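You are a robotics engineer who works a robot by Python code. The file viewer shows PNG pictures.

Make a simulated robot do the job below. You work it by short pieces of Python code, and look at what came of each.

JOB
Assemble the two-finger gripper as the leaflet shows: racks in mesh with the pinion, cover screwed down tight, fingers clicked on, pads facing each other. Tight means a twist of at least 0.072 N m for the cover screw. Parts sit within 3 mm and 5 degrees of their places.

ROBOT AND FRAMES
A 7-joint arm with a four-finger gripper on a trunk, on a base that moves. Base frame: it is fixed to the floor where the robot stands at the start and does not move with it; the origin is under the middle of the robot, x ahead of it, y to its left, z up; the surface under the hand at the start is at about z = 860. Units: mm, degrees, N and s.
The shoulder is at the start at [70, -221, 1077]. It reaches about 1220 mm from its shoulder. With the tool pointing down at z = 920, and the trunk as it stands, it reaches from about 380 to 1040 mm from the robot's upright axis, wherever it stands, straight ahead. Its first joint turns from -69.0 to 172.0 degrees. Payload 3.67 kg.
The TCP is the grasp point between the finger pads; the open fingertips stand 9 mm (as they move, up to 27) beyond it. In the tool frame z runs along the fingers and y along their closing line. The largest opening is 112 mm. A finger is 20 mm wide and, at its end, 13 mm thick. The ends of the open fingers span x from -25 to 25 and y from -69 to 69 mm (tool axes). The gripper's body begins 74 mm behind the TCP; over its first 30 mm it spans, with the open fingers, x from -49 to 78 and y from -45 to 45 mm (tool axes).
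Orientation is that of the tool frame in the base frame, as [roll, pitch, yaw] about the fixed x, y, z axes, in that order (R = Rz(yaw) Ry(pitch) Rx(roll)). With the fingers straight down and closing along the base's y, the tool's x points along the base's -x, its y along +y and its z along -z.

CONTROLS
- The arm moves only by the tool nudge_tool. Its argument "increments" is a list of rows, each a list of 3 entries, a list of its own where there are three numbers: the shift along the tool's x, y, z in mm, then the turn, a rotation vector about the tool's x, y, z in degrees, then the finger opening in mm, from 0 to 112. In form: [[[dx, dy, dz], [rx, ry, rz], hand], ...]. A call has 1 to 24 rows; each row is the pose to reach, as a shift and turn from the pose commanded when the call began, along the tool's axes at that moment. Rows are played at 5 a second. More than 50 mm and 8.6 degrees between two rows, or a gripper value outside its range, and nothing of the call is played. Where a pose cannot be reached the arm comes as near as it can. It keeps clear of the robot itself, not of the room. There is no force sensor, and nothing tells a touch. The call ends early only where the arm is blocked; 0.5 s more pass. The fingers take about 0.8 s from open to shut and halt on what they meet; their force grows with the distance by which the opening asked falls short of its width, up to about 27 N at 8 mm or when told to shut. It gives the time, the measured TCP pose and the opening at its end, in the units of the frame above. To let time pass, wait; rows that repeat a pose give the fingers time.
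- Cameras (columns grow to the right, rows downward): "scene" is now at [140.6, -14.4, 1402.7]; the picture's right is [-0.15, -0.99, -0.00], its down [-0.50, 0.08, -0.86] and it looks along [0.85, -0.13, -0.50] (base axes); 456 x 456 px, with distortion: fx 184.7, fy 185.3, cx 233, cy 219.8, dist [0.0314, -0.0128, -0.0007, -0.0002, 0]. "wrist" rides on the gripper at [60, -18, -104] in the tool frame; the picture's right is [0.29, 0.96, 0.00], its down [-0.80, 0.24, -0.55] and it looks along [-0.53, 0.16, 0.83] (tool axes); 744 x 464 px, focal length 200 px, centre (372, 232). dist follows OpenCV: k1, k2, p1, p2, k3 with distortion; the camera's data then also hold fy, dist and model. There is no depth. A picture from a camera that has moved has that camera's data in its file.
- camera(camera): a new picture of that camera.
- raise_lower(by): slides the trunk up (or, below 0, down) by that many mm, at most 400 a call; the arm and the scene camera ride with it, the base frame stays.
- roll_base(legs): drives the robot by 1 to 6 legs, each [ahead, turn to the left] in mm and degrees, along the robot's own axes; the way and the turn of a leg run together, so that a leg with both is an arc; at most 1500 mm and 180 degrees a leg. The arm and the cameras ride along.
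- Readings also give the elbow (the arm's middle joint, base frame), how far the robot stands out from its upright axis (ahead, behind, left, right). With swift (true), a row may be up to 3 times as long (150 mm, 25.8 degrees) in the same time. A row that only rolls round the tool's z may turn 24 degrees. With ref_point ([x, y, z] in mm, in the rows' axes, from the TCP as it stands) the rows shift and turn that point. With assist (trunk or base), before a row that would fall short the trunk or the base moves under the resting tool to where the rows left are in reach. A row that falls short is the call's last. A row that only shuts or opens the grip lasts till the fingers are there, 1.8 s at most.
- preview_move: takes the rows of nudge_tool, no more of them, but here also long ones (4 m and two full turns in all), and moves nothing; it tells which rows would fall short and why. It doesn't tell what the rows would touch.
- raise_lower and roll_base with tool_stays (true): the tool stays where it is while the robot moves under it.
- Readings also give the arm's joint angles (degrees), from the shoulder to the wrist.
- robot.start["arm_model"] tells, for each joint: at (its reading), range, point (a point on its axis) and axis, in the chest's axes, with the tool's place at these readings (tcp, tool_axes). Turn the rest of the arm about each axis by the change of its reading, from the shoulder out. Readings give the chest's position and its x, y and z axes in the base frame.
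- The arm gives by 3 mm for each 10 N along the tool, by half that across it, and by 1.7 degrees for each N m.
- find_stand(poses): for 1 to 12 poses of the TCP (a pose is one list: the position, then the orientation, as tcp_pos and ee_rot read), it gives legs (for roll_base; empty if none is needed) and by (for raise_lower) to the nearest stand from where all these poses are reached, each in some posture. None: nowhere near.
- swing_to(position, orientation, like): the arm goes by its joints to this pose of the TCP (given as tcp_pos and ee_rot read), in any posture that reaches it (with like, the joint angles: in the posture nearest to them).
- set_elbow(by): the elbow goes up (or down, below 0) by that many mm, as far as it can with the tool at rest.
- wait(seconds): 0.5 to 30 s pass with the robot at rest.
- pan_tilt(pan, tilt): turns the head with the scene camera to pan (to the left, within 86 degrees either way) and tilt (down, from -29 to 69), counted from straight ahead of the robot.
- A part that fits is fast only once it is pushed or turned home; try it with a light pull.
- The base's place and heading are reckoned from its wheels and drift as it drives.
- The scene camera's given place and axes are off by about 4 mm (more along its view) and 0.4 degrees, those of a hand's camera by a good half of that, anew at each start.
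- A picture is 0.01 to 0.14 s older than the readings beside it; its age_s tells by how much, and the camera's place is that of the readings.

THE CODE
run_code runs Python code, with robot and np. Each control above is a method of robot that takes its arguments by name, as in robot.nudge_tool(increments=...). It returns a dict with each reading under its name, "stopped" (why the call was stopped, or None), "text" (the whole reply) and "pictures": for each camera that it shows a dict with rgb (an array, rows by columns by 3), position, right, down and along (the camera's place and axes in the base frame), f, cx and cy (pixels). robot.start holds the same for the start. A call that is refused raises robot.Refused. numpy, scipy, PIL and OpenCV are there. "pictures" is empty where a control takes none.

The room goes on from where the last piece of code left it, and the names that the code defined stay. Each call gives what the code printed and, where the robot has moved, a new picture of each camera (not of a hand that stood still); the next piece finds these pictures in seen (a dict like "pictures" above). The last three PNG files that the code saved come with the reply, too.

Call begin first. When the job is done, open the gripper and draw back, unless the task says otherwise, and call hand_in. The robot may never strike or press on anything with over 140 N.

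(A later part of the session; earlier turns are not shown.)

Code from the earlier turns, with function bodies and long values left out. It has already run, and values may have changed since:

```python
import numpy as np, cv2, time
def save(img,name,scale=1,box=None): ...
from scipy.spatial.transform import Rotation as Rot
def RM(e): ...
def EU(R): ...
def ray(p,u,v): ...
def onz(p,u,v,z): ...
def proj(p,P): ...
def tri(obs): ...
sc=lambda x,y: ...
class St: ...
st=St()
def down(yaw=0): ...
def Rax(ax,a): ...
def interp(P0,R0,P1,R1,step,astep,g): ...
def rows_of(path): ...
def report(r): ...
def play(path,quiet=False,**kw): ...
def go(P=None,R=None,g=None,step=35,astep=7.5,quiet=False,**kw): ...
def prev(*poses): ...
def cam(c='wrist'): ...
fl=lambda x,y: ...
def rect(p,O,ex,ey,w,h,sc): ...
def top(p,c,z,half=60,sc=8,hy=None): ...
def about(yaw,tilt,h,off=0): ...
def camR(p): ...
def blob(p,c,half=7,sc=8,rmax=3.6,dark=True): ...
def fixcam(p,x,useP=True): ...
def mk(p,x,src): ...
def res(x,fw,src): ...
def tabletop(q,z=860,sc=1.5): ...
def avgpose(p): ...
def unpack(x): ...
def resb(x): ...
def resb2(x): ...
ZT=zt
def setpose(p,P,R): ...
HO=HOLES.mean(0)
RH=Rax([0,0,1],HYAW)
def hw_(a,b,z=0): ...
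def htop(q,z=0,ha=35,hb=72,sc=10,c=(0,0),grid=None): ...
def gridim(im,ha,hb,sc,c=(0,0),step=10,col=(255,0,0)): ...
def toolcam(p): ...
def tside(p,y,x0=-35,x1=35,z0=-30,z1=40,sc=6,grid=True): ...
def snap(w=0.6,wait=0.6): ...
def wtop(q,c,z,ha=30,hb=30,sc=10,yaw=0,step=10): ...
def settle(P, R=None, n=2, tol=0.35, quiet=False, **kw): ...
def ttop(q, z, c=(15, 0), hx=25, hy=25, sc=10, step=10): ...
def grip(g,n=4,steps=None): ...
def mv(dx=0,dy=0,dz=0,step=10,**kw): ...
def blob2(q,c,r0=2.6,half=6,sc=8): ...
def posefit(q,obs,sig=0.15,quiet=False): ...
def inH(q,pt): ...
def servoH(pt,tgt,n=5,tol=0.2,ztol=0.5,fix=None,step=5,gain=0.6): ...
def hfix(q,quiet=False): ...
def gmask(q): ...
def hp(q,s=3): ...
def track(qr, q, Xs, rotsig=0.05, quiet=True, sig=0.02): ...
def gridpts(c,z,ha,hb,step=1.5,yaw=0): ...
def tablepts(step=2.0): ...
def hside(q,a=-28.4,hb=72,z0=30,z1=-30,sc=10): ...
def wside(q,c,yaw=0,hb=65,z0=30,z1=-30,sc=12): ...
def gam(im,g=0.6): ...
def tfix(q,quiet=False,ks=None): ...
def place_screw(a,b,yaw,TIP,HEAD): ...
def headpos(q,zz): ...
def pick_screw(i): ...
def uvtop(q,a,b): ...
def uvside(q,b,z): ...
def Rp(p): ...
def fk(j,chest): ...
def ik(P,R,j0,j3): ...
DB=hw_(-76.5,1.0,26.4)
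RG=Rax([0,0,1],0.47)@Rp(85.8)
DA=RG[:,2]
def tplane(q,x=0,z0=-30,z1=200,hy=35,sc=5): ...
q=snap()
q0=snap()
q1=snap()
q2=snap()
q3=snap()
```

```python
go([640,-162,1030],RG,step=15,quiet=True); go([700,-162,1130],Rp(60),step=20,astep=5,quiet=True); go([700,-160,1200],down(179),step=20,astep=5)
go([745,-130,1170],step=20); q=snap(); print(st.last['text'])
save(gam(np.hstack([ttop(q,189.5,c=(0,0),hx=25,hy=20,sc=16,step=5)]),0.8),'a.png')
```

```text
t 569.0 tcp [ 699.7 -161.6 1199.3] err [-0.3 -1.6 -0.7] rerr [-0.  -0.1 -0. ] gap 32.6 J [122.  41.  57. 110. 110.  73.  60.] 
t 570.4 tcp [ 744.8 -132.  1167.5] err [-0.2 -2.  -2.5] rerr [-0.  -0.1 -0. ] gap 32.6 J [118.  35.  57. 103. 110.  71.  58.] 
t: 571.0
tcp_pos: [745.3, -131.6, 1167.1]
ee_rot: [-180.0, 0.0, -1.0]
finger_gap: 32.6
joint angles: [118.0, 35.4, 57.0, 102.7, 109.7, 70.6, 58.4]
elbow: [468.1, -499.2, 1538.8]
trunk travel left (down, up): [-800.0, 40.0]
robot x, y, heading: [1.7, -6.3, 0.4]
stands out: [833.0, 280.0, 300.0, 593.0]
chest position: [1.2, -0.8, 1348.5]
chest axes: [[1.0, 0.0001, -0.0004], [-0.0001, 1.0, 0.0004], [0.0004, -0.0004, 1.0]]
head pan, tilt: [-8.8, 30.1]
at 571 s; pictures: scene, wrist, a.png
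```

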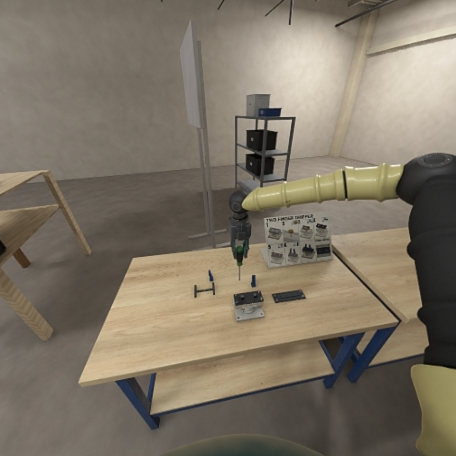

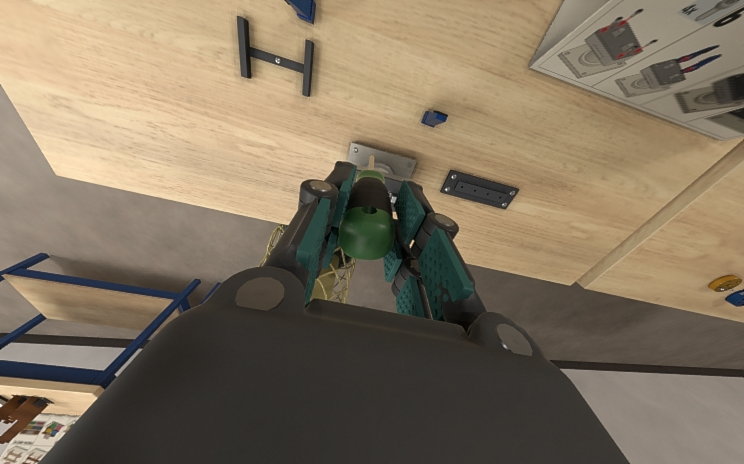

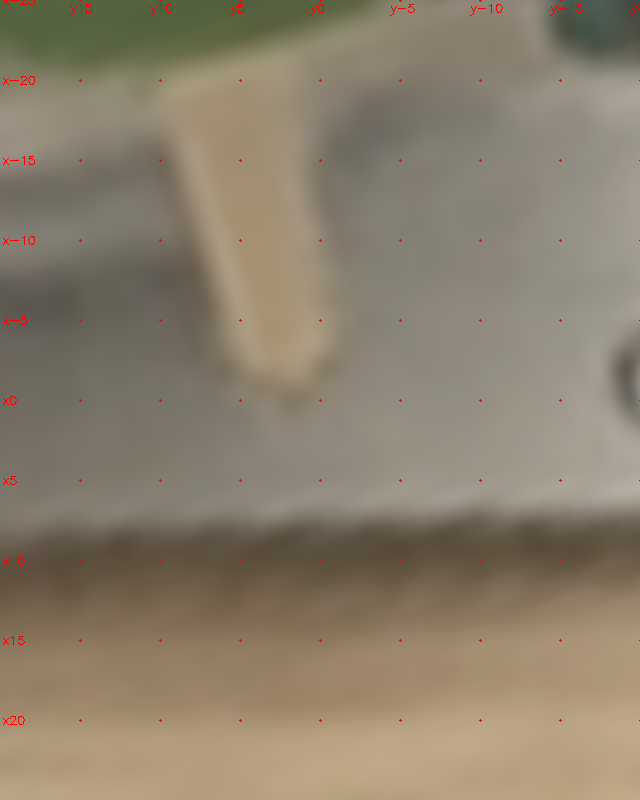

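```python
BIAS=np.array([0,-1.2,-1.2])
DT=np.array([0.3,1.7,189.5])
XW=gridpts([740,-130],ZT,220,380,3.5); d=(XW-HO)@RH
XW=XW[((np.abs(d[:,0])>90)|(np.abs(d[:,1])>110))&(XW[:,0]>530)&~((XW[:,0]>880)&(XW[:,1]<-320))]
R=down(180)
go(hw_(0,0,30)-R@DT-BIAS,R,step=15); go(hw_(0,0,11)-R@DT-BIAS,R,step=4,quiet=True); qr=snap(); print(inH(qr,DT)); qt=tfix(qr); print(inH(qt,DT))
for i in range(7):
    mv(dz=-1.2,step=1,quiet=True); q=snap(); t=track(qr,q,XW); print('cmd',RH.T@(st.P+BIAS+st.R@DT-HO),'read',RH.T@(q['Pa']+q['TR']@DT-HO),'vis',inH(t,DT))
    if inH(t,DT)[2]-(st.P+BIAS+st.R@DT-HO)[2]>2.0: break
save(gam(np.hstack([ttop(x,189.5,c=(0,0),hx=35,hy=35,sc=10,step=5) for x in (qr,q)]),0.8),'a.png')
```

```text
t 572.5 tcp [ 678.9 -159.2 1156.6] err [ 0.41 -0.76 -0.77] rerr [ 0.2  0.3 -0. ] gap 32.6 J [120.  41.  55. 113. 106.  69.  62.] 
[ 0.88  2.07 11.58]
  track [ 0.17 -0.95  2.57  0.01 -0.01  0.06] 5008
  track [ 0.33 -2.43  1.5   0.   -0.01  0.03] 5271
  track [ 0.2  -0.54  1.41 -0.01 -0.    0.01] 3126
[ 1.08  1.51 13.  ]
cmd [0.  0.  9.8] read [ 0.6   0.84 10.17] vis [0.94 1.87 9.83]
cmd [0.  0.  8.6] read [2.4  0.85 9.05] vis [1.26 1.17 9.27]
cmd [0.  0.  7.4] read [0.99 1.82 8.44] vis [0.77 1.35 8.06]
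cmd [0.  0.  6.2] read [1.11 2.42 7.79] vis [1.36 1.87 7.38]
cmd [0. 0. 5.] read [1.42 1.45 5.02] vis [1.15 1.88 5.06]
cmd [0.  0.  3.8] read [1.37 1.43 5.07] vis [1.09 1.85 5.08]
cmd [0.  0.  2.6] read [1.97 2.82 3.4 ] vis [1.49 2.26 3.55]
at 584 s; pictures: scene, wrist, a.png
```

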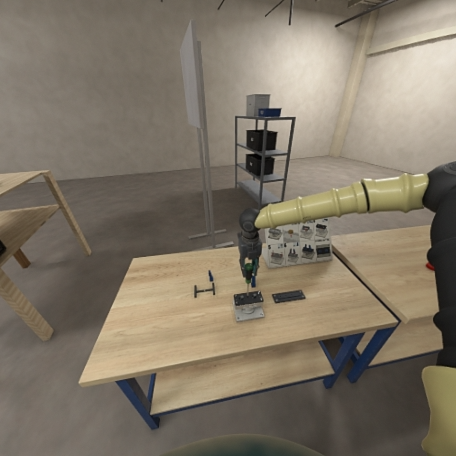

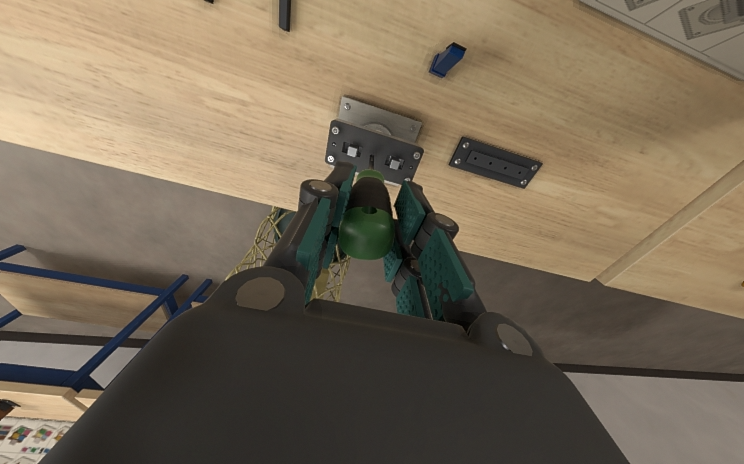

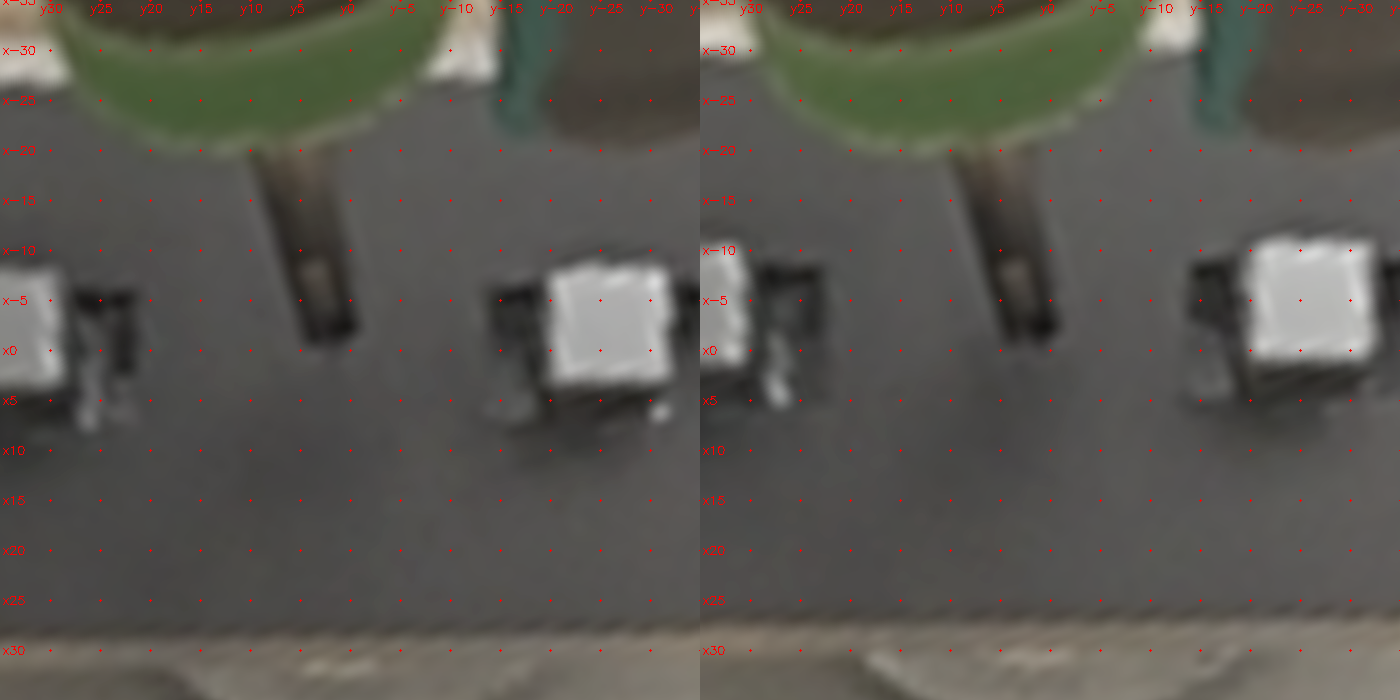

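```python
for i in range(7):
    mv(dz=-1.2,step=1,quiet=True); q=snap(); t=track(qr,q,XW); print('cmd',RH.T@(st.P+BIAS+st.R@DT-HO),'read',RH.T@(q['Pa']+q['TR']@DT-HO),'vis',inH(t,DT))
    if inH(t,DT)[2]-(st.P+BIAS+st.R@DT-HO)[2]>2.5: break
save(gam(np.hstack([ttop(x,189.5,c=(0,0),hx=35,hy=35,sc=10,step=5) for x in (qr,q)]),0.8),'a.png')
```

```text
cmd [0.  0.  1.4] read [2.06 1.68 2.94] vis [1.7  1.9  2.73]
cmd [0.  0.  0.2] read [2.34 1.39 2.38] vis [1.66 1.88 2.68]
cmd [ 0.  0. -1.] read [1.6  1.53 2.38] vis [1.48 1.92 2.57]
at 587 s; pictures: scene, wrist, a.png
```

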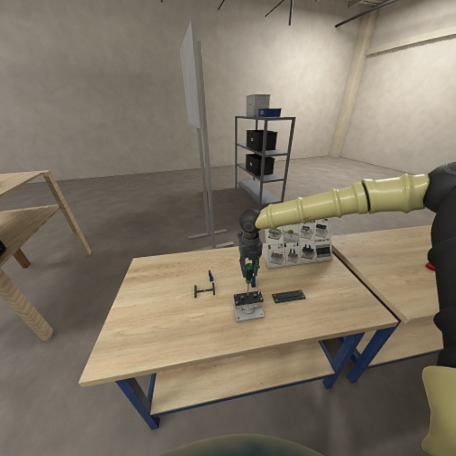

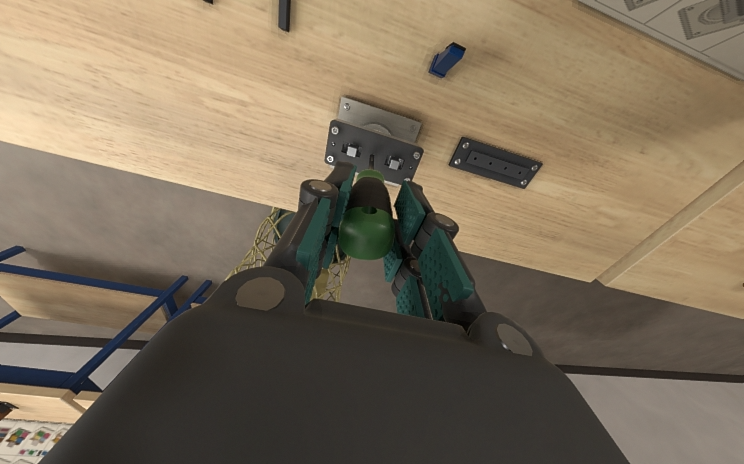

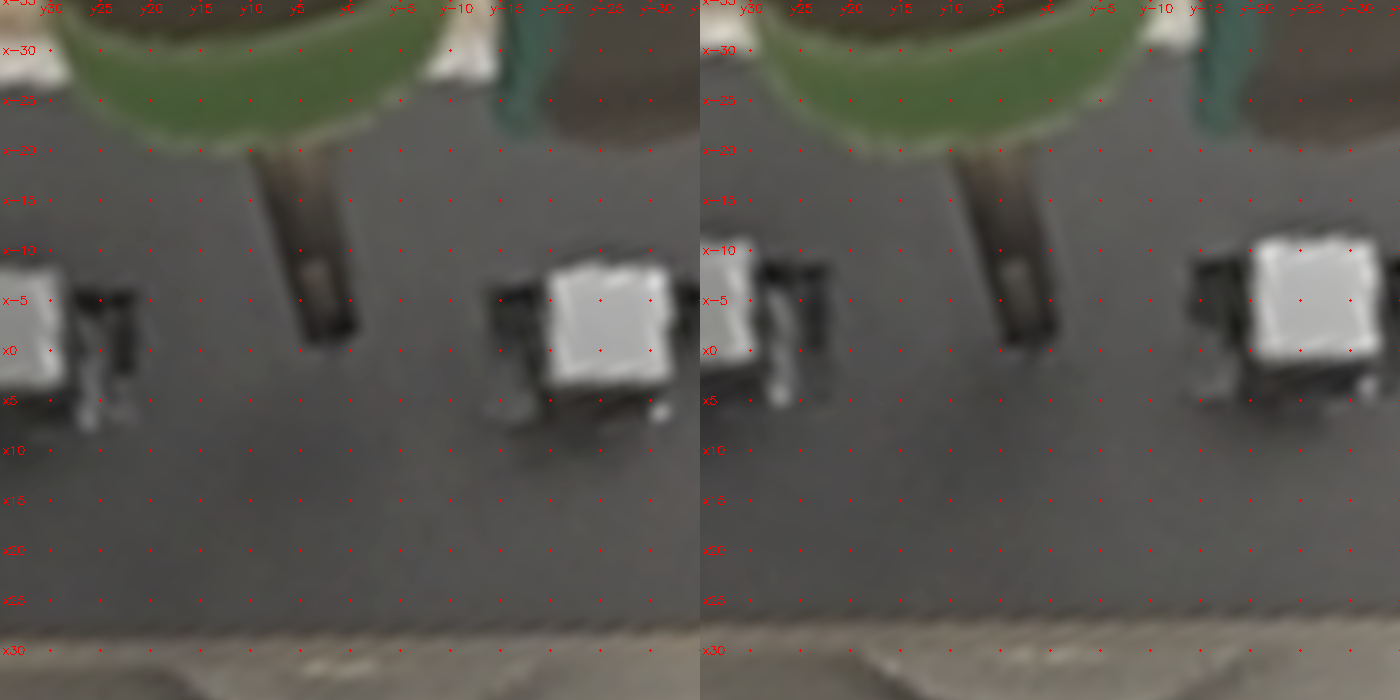

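```python
DT=np.array([-0.5,1.7,186.1]); st.yaw=180.
def tipcmd(): return st.P+st.R@DT
def tipgo(T=None,yaw=None,step=4,astep=8,g=None,quiet=True):
    T0_=tipcmd(); T=T0_ if T is None else np.array(T,float); yaw=st.yaw if yaw is None else yaw; g=st.g if g is None else g
    n=max(1,int(np.ceil(max(np.linalg.norm(T-T0_)/step,abs(yaw-st.yaw)/astep)-1e-6))); path=[]
    for i in range(1,n+1):
        R=down(st.yaw+(yaw-st.yaw)*i/n); path.append((T0_+(T-T0_)*i/n-R@DT,R,g))
    st.yaw=yaw
    return play(path,quiet=quiet)
def tipH(q): return RH.T@(q['Pa']+q['TR']@DT-HO)
def yawerr(q): return np.degrees(Rot.from_matrix(q['TR']@q['Rc'].T).as_rotvec())
tipgo(tipcmd()+[0,0,32],step=6)
tipgo(hw_(-18,-56,30),step=12)
for y in (235,280,325,370,325,280,235,190,145,100,235,370):
    tipgo(yaw=y); q=snap(); print(y,tipH(q)-RH.T@(tipcmd()-HO),yawerr(q),np.array(st.last['joint angles']).round(0))
```

```text
235 [0.63 0.57 0.25] [0.25 0.17 0.09] [119.  49.  57. 116. 102.  72.   4.]
280 [ 1.53 -0.06 -0.71] [-0.07 -0.14 -0.05] [117.  50.  59. 116. 101.  74. -40.]
325 [ 0.32 -0.2  -0.86] [-0.25 -0.04 -0.21] [115.  51.  61. 116. 101.  76. -85.]
370 [ 0.64 -0.03 -1.2 ] [ 0.01  0.06 -0.15] [ 113.   52.   64.  116.  100.   77. -130.]
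325 [-0.92  0.3  -0.67] [0.19 0.11 0.16] [115.  51.  62. 116. 101.  76. -85.]
280 [-1.19  1.96 -1.2 ] [ 0.24  0.23 -0.1 ] [117.  50.  59. 116. 101.  74. -40.]
235 [-0.41  1.17 -0.6 ] [0.11 0.21 0.01] [119.  49.  57. 116. 102.  73.   5.]
190 [ 0.98 -0.37 -0.63] [ 0.06 -0.12  0.16] [121.  48.  54. 116. 103.  71.  49.]
145 [0.09 0.99 0.25] [ 0.15 -0.09  0.19] [123.  47.  50. 116. 105.  68.  93.]
100 [-0.08  0.63  0.64] [ 0.21 -0.09  0.24] [126.  45.  46. 116. 107.  66. 137.]
235 [-0.65  1.1  -0.3 ] [0.13 0.15 0.  ] [119.  49.  57. 116. 102.  73.   5.]
370 [-0.7   0.46 -0.21] [0.09 0.17 0.04] [ 114.   51.   64.  116.  100.   77. -130.]
at 622 s; pictures: scene, wrist
```

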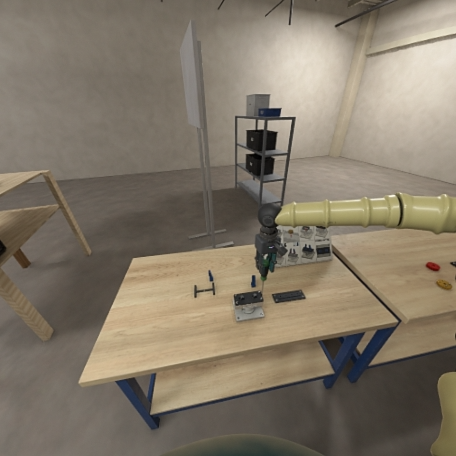

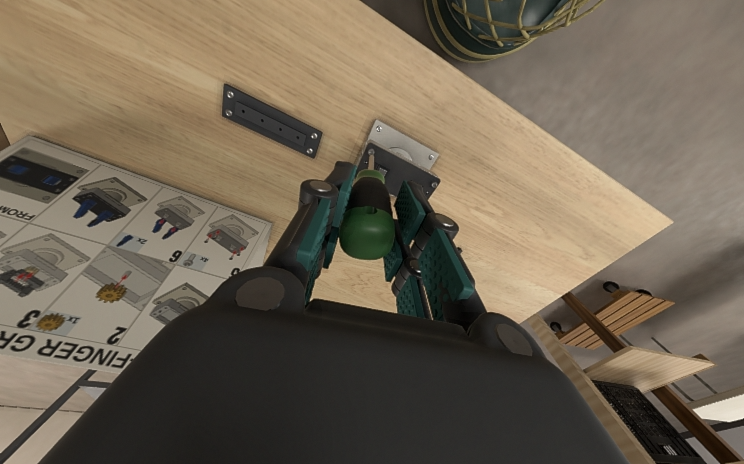

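```python
BIAS=np.array([0,0.5,-0.4])
def tipservo(tgt,n=3,tol=0.5):
    q=snap()
    for i in range(n):
        e=np.array(tgt,float)-(0.75*tipH(q)+0.25*RH.T@(tipcmd()+BIAS-HO)); e[2]*=0
        if np.abs(e).max()<tol: break
        tipgo(tipcmd()+RH@e*0.7); q=snap()
    return q
def tipview(q,z=186.1,h=14,sc=14): return gam(ttop(q,z,c=(-2,2),hx=h,hy=h,sc=sc,step=5),0.8)
tipgo(hw_(-18,-56,15.5)-BIAS); q=tipservo([-18,-56,15.5]); print(tipH(q))
save(np.hstack([tipview(q,186.1+tipH(q)[2]-13.3,20,18),gam(gridim(htop(q,13.3,20,20,18,c=(-18,-56)),20,20,18,c=(-18,-56),step=2),0.8)]),'a.png')
```

```text
[-18.41 -55.88  15.61]
at 624 s; pictures: scene, wrist, a.png
```

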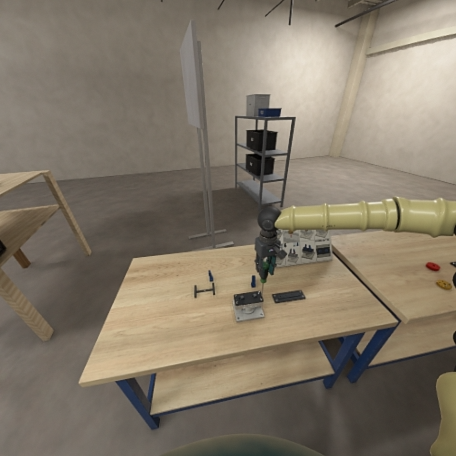

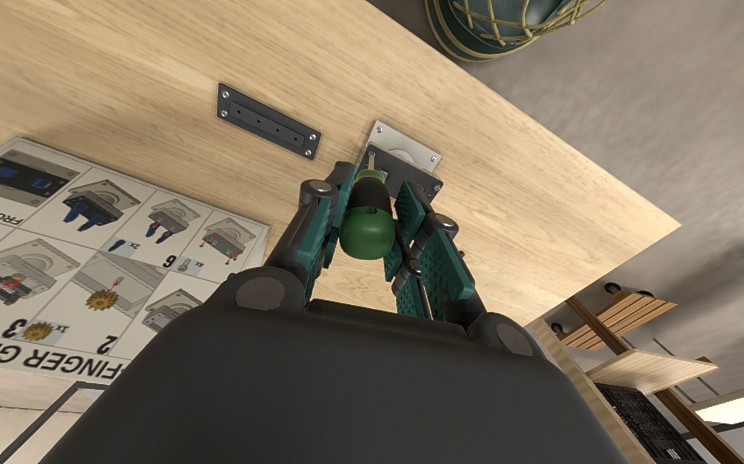

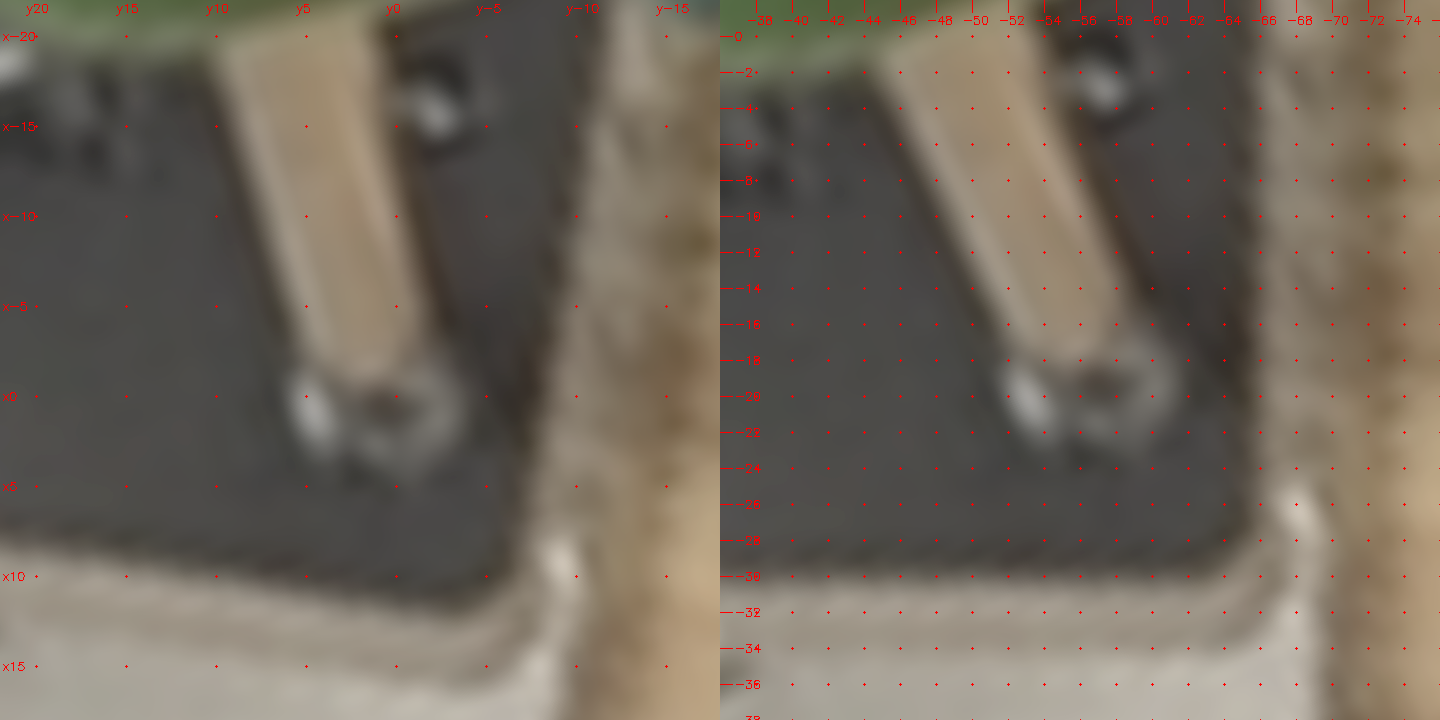

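```python
qr=q; qs=[q]
for i in range(8):
    tipgo(tipcmd()+[0,0,-1.2],step=1); q=snap(); t=track(qr,q,XW); c=RH.T@(tipcmd()+BIAS-HO); print('cmd',c,'read',tipH(q),'vis',inH(t,DT)); qs.append(q)
    if inH(t,DT)[2]-c[2]>2.0: break
save(np.hstack([tipview(x) for x in (qs[0],qs[-3],qs[-1])]),'a.png')
```

```text
cmd [-18.  -56.   14.3] read [-19.07 -55.03  14.36] vis [-18.87 -55.79  15.13]
cmd [-18.  -56.   13.1] read [-19.24 -55.69  12.55] vis [-19.3  -55.2   14.48]
cmd [-18.  -56.   11.9] read [-18.47 -55.53  12.97] vis [-19.16 -55.06  13.34]
cmd [-18.  -56.   10.7] read [-17.18 -55.81  11.43] vis [-18.45 -55.54  12.4 ]
cmd [-18.  -56.    9.5] read [-17.24 -54.93  11.85] vis [-18.64 -55.55  12.67]
at 631 s; pictures: scene, wrist, a.png
```

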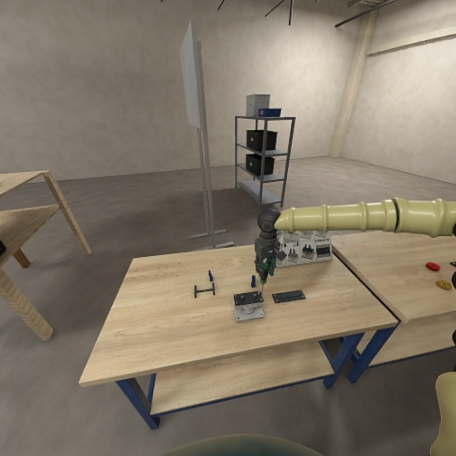

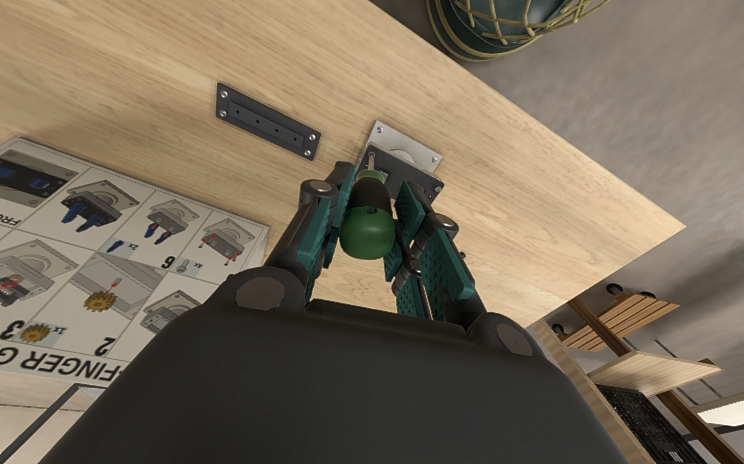

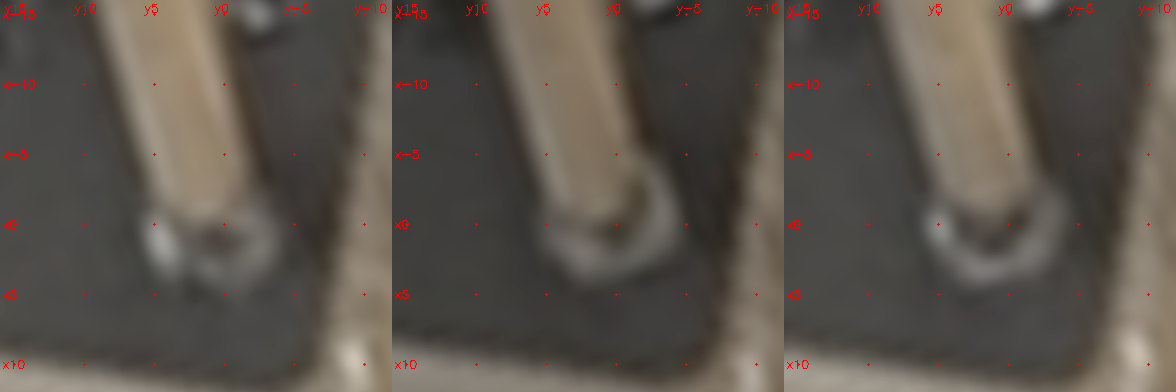

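```python
def handleview(q): return gam(cv2.resize(q['rgb'][140:265,335:400],None,fx=3,fy=3,interpolation=cv2.INTER_CUBIC),0.7)
qs=[q]
for y in (340,310,280,235,190,145,100):
    tipgo(tipcmd()+[0,0,-0.8*(st.yaw-y)/360],yaw=y,astep=6); q=snap(); qs.append(q); print(y,'cmd',(tipcmd()+BIAS-HO)[2].round(2),'read',tipH(q),yawerr(q),q['g'])
save(np.vstack([np.hstack([tipview(x,h=7,sc=14)[:,:195] for x in qs]),np.hstack([handleview(x) for x in qs])]),'a.png')
```

```text
340 cmd 9.43 read [-17.84 -55.26  11.29] [ 0.1  -0.14 -0.04] 32.6
310 cmd 9.37 read [-17.97 -55.04  10.32] [-0.12 -0.15 -0.15] 32.6
280 cmd 9.3 read [-17.23 -55.25  10.26] [ 0.15 -0.02  0.  ] 32.6
235 cmd 9.2 read [-16.82 -55.72  10.14] [-0.02 -0.23 -0.1 ] 32.6
190 cmd 9.1 read [-17.54 -57.06  10.99] [-0.34 -0.1   0.  ] 32.6
145 cmd 9.0 read [-18.82 -57.84   9.47] [-0.12  0.17 -0.04] 32.6
100 cmd 8.9 read [-18.1 -55.    9.5] [ 0.22 -0.13  0.08] 32.6
at 647 s; pictures: scene, wrist, a.png
```

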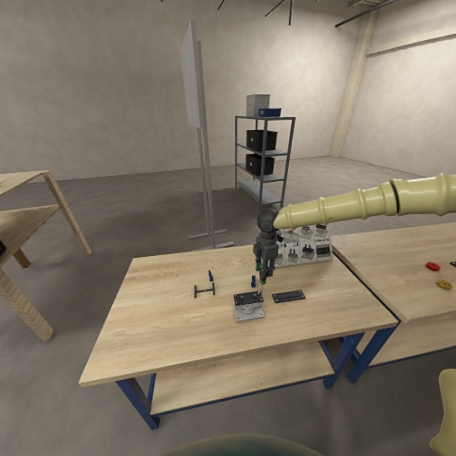

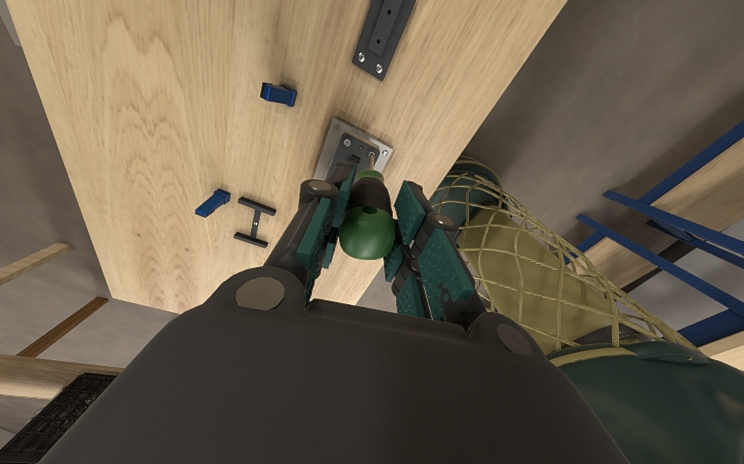

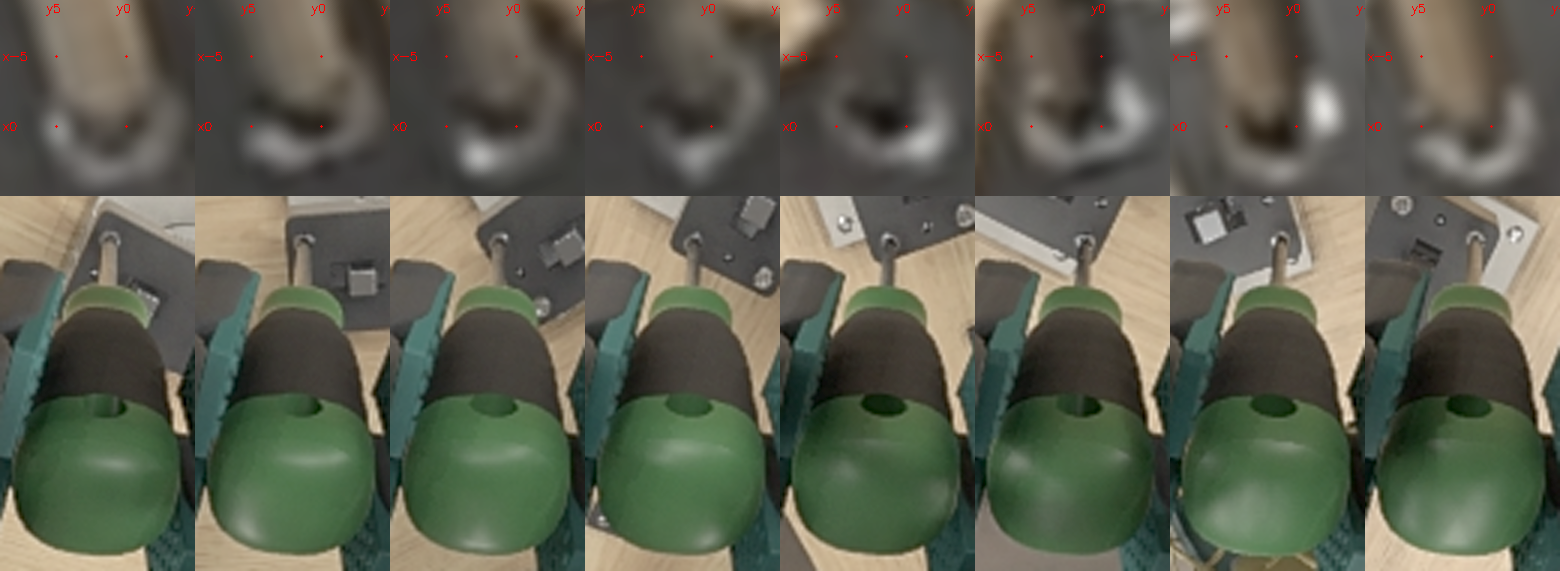

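```python
def stroke(ab,zeng,y0=370,y1=100,seg=45,push=2.7,show=True,tq=0.45):
    # lift, wind back, engage, turn clockwise
    tipgo(hw_(ab[0],ab[1],max(zeng+8,16.5))-BIAS,step=3); tipgo(yaw=y0)
    tipgo(hw_(ab[0],ab[1],zeng+4.5)-BIAS,step=3); q=tipservo([ab[0],ab[1],0],n=2,tol=0.7)
    T=tipcmd(); T[2]=HO[2]+zeng-push-BIAS[2]; tipgo(T,step=1.2); q=snap(); qs=[q]; log=[(y0,tipH(q),yawerr(q)[2])]
    y=y0
    while y>y1:
        yn=max(y-seg,y1); tipgo(tipcmd()+[0,0,-0.8*(y-yn)/360],yaw=yn,astep=6); y=yn; q=snap(); qs.append(q); log.append((y,tipH(q),yawerr(q)[2]))
        if log[-1][2]>tq or q['g']>33.3: break
    print('cmd z',(tipcmd()+BIAS-HO)[2].round(2)); print(' z  ',np.array([l[1][2] for l in log])); print(' yaw',np.array([l[0] for l in log])); print(' tw ',np.array([l[2] for l in log])); print(' lat',np.array([np.linalg.norm(l[1][:2]-ab) for l in log]),'g',q['g'])
    if show: save(np.vstack([np.hstack([tipview(x,h=7,sc=14)[:,:195] for x in qs[-8:]]),np.hstack([handleview(x) for x in qs[-8:]])]),'a.png')
    return qs,log
qs,log=stroke([-18,-56],9.6)
```

```text
cmd z 6.3
 z   [10.09  9.57  9.89  8.87  9.25  9.1   9.35]
 yaw [370 325 280 235 190 145 100]
 tw  [-0.23 -0.05 -0.05  0.32  0.09  0.13 -0.12]
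 lat [1.53 1.35 1.69 1.05 2.99 0.95 1.23] g 32.6
at 675 s; pictures: scene, wrist, a.png
```

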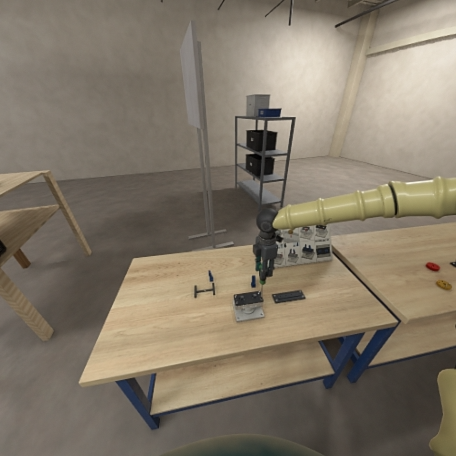

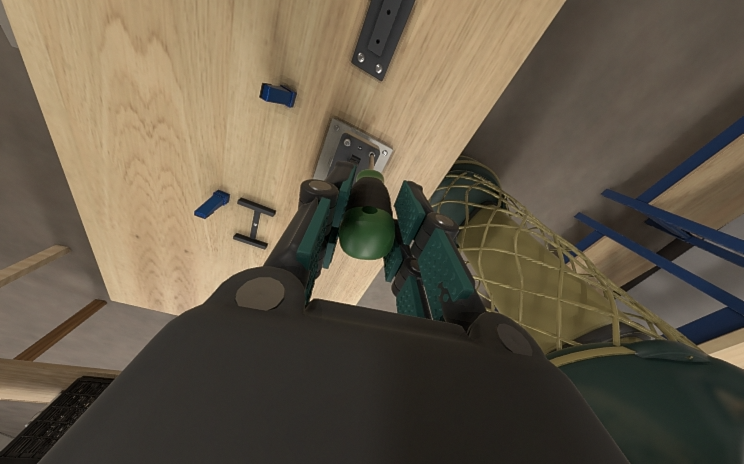

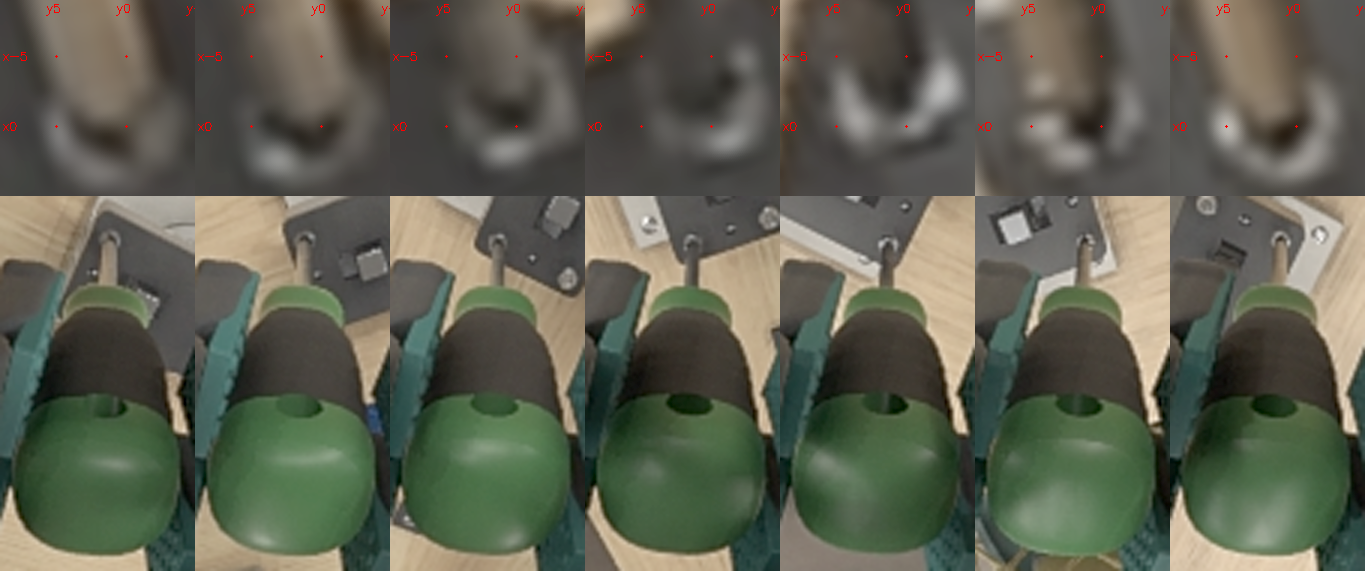

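```python
qs,log=stroke([-18,-56],9.2)
ze=np.mean([l[1][2] for l in log[-4:]])-0.15
if log[-1][0]==100 and log[-1][2]<0.4: qs,log=stroke([-18,-56],ze)
```

```text
cmd z 5.9
 z   [10.3   9.01  9.91  9.58  8.32  8.99  9.22]
 yaw [370 325 280 235 190 145 100]
 tw  [ 0.04  0.11  0.01 -0.04  0.09 -0.13 -0.02]
 lat [1.24 0.46 1.71 0.84 1.26 0.92 1.28] g 32.6
cmd z 5.58
 z   [8.56 8.75 8.62 8.34 8.48 8.68 8.61]
 yaw [370 325 280 235 190 145 100]
 tw  [-0.12  0.15  0.07 -0.04  0.11  0.12  0.08]
 lat [1.21 0.76 1.21 1.14 1.82 0.44 0.48] g 32.6
at 732 s; pictures: scene, wrist, a.png
```

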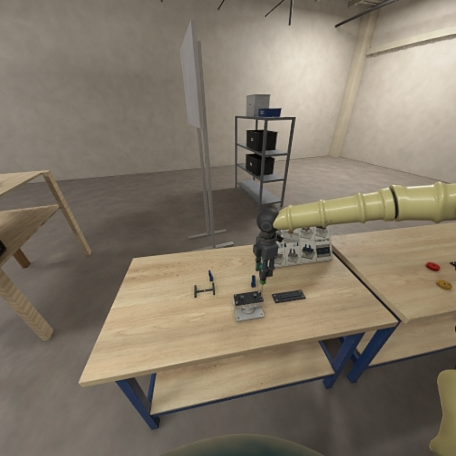

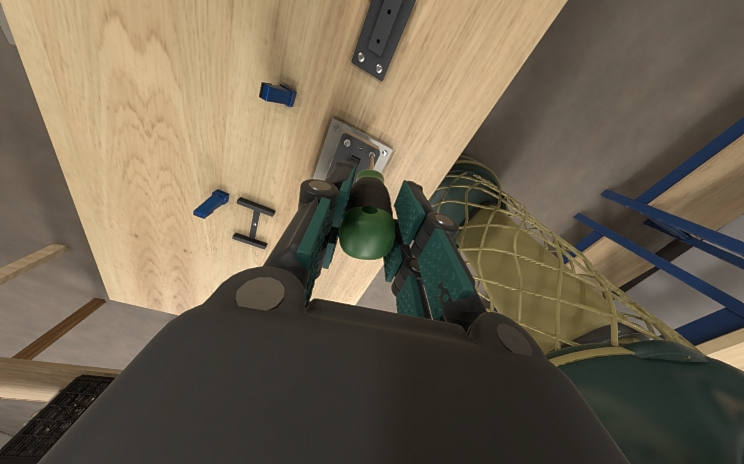

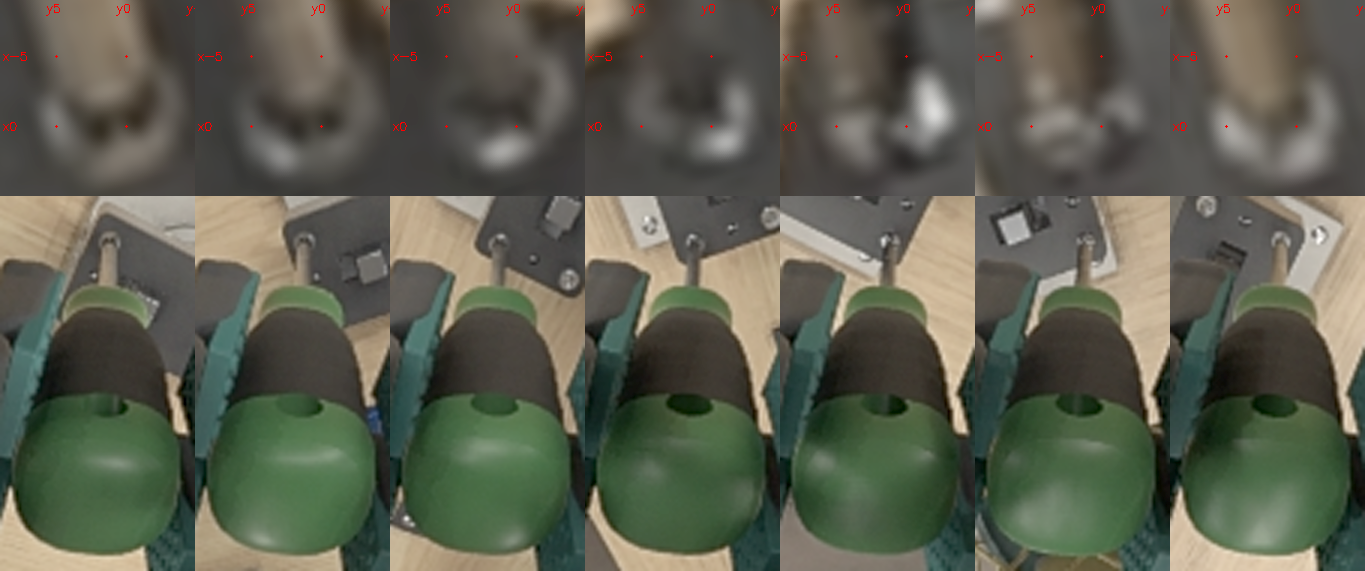

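```python
REFS={l[0]:x for l,x in zip(log,qs)}
def visz(qs,log,REFS): 
    return np.array([inH(track(REFS[l[0]],x,XW),DT)[2]-inH(REFS[l[0]],DT)[2] for l,x in zip(log,qs) if l[0] in REFS])
qs,log=stroke([-18,-56],8.4,seg=22.5); print(visz(qs,log,REFS))
if log[-1][0]==100 and log[-1][2]<0.4: qs,log=stroke([-18,-56],7.8,seg=22.5); print(visz(qs,log,REFS))
```

```text
cmd z 5.1
 z   [8.28 8.   8.05 8.63 7.88 7.48 7.87 8.19 6.83 7.33 7.47 7.46 6.79]
 yaw [370.  347.5 325.  302.5 280.  257.5 235.  212.5 190.  167.5 145.  122.5 100. ]
 tw  [-0.14  0.03  0.32  0.09  0.1   0.06  0.18 -0.13 -0.2   0.02  0.08 -0.18 -0.09]
 lat [0.25 0.52 0.54 1.64 0.78 0.87 1.04 1.   1.4  2.06 1.42 0.59 1.24] g 32.6
[-1.53 -1.42 -1.52 -0.   -0.68 -0.68  0.36]
cmd z 4.5
 z   [7.59 7.9  8.48 7.57 7.2  7.76 7.57 7.48 6.18 7.3  7.28 7.27 6.58]
 yaw [370.  347.5 325.  302.5 280.  257.5 235.  212.5 190.  167.5 145.  122.5 100. ]
 tw  [-0.09 -0.23  0.18  0.14 -0.01 -0.13  0.18 -0.15  0.03 -0.18 -0.05  0.11 -0.06]
 lat [0.71 1.05 0.96 1.17 0.91 1.06 1.3  0.99 1.6  1.64 1.73 0.59 1.66] g 32.6
[-1.58 -1.4  -1.44  0.19 -1.17 -0.91  0.15]
at 799 s; pictures: scene, wrist, a.png
```

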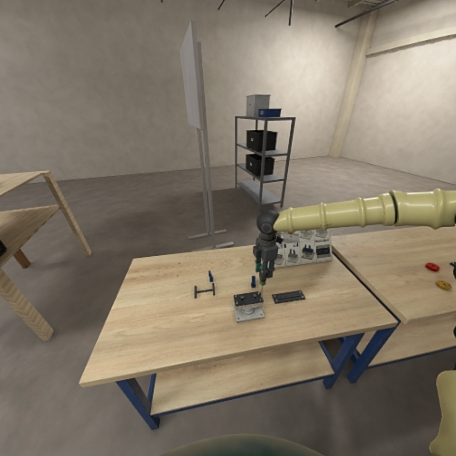

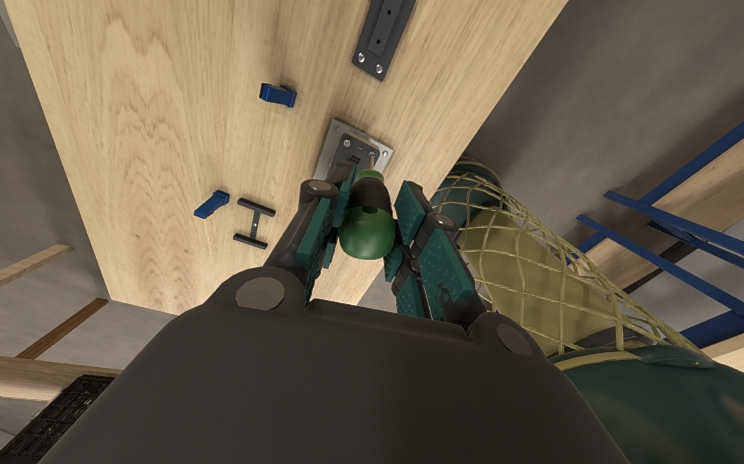

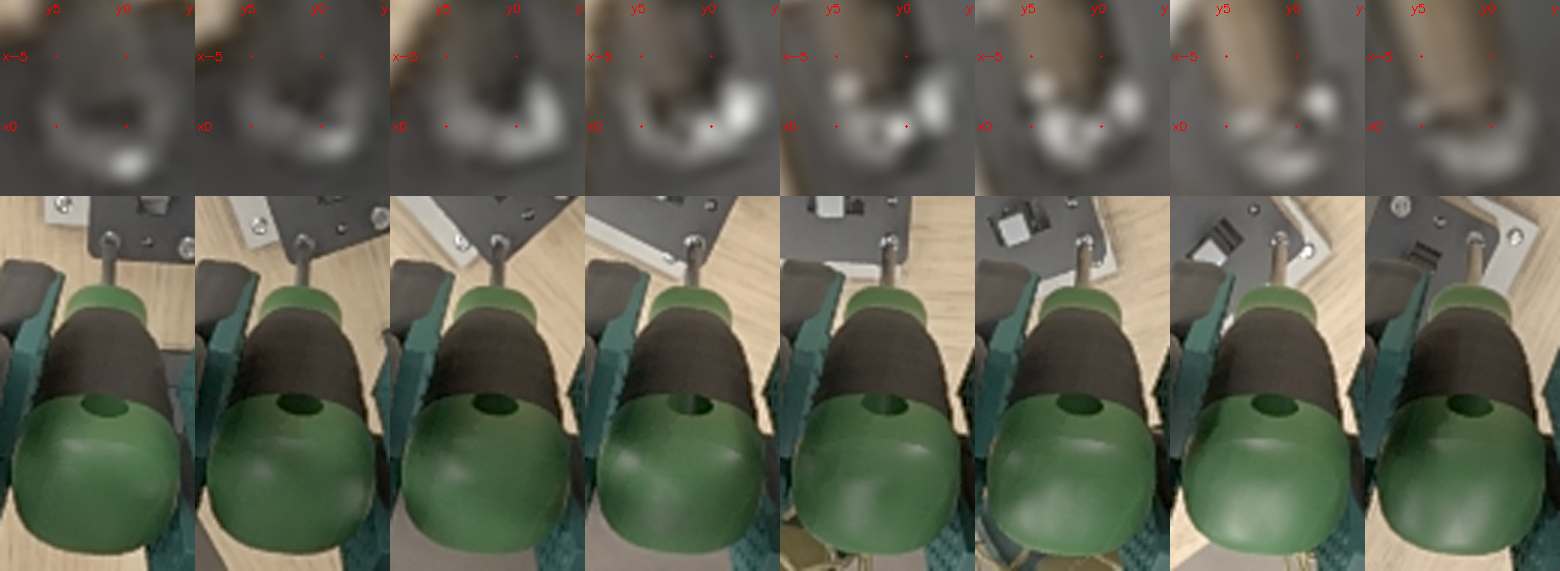

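```python
qs,log=stroke([-18,-56],7.1,seg=15,push=3.2)
```

```text
cmd z 3.73
 z   [7.53 7.32 6.82 7.46 6.87 7.01]
 yaw [370 355 340 325 310 295]
 tw  [0.   0.28 0.2  0.25 0.22 0.52]
 lat [0.72 0.83 0.91 0.22 0.38 0.23] g 32.6
at 820 s; pictures: scene, wrist, a.png
```

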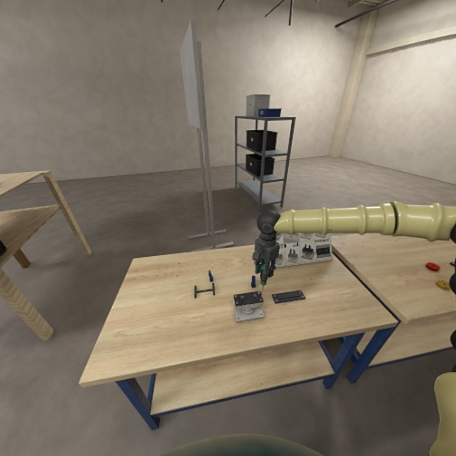

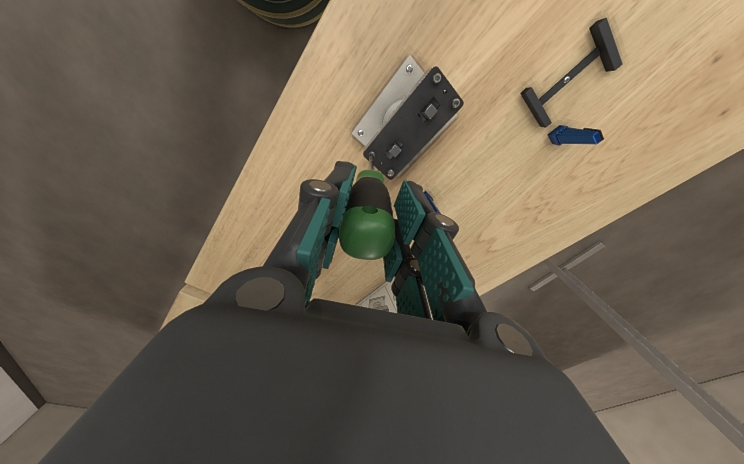

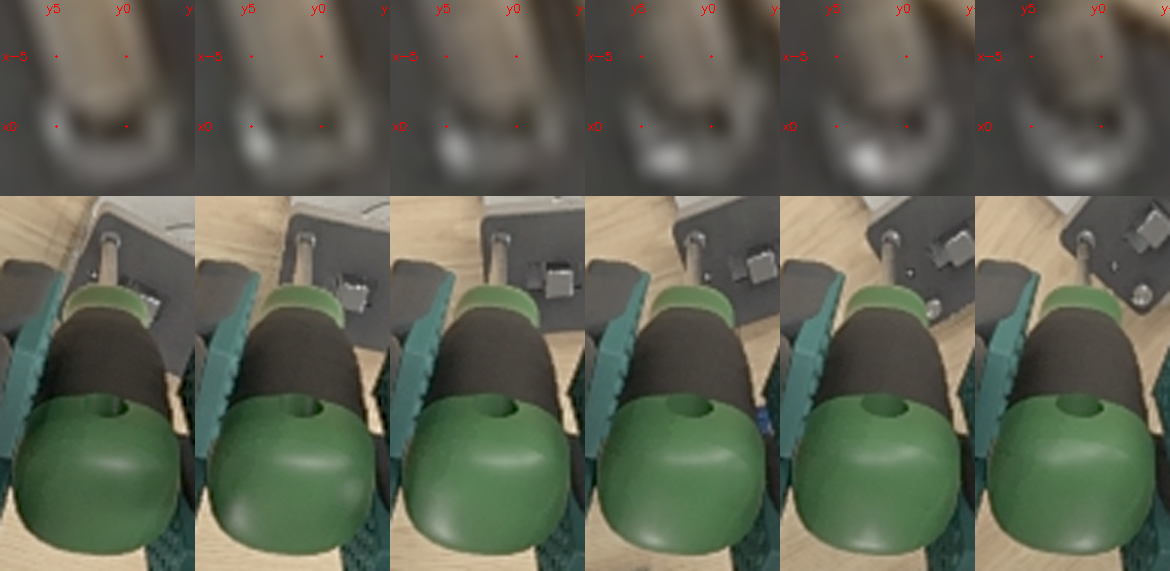

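```python
def holeu(q):
    im=q['rgb'][203:218,357:383].astype(float); g=im[...,1]-0.5*(im[...,0]+im[...,2])
    row=g[5:10].mean(0); hi=np.median(np.r_[row[:3],row[-3:]]); lo=np.median(row[10:16]); w=np.clip((hi-row)/max(hi-lo,1),0,1); w=np.clip((w-.3)/.4,0,1)
    return 357+(w*np.arange(len(w))).sum()/max(w.sum(),1e-6)
print([round(holeu(x),2) for x in REFS.values()],[round(holeu(x),2) for x in qs])
qq=[]
for i in range(5):
    tipgo(yaw=st.yaw-4,astep=2); q=snap(); qq.append(q); print(st.yaw,tipH(q),yawerr(q),q['g'],round(holeu(q),2))
    if yawerr(q)[2]>0.8 or q['g']>33.2: break
save(np.vstack([np.hstack([tipview(x,h=7,sc=14)[:,:195] for x in qq]),np.hstack([handleview(x) for x in qq])]),'a.png')
```

```text
[np.float64(374.61), np.float64(374.7), np.float64(370.49), np.float64(368.26), np.float64(371.71), np.float64(370.03), np.float64(364.62)] [np.float64(375.65), np.float64(375.68), np.float64(374.88), np.float64(374.38), np.float64(373.19), np.float64(371.37)]
291 [-18.26 -56.48   7.22] [-0.04 -0.03  0.48] 32.6 371.53
287 [-17.38 -55.86   7.22] [-0.14 -0.15  0.5 ] 32.6 371.53
283 [-17.94 -56.84   7.13] [-0.11 -0.14  0.42] 32.6 371.27
279 [-17.48 -56.47   7.18] [-0.23 -0.08  0.32] 32.6 370.86
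275 [-16.55 -56.05   7.53] [ 0.11 -0.14  0.56] 32.6 370.96
at 826 s; pictures: scene, wrist, a.png
```

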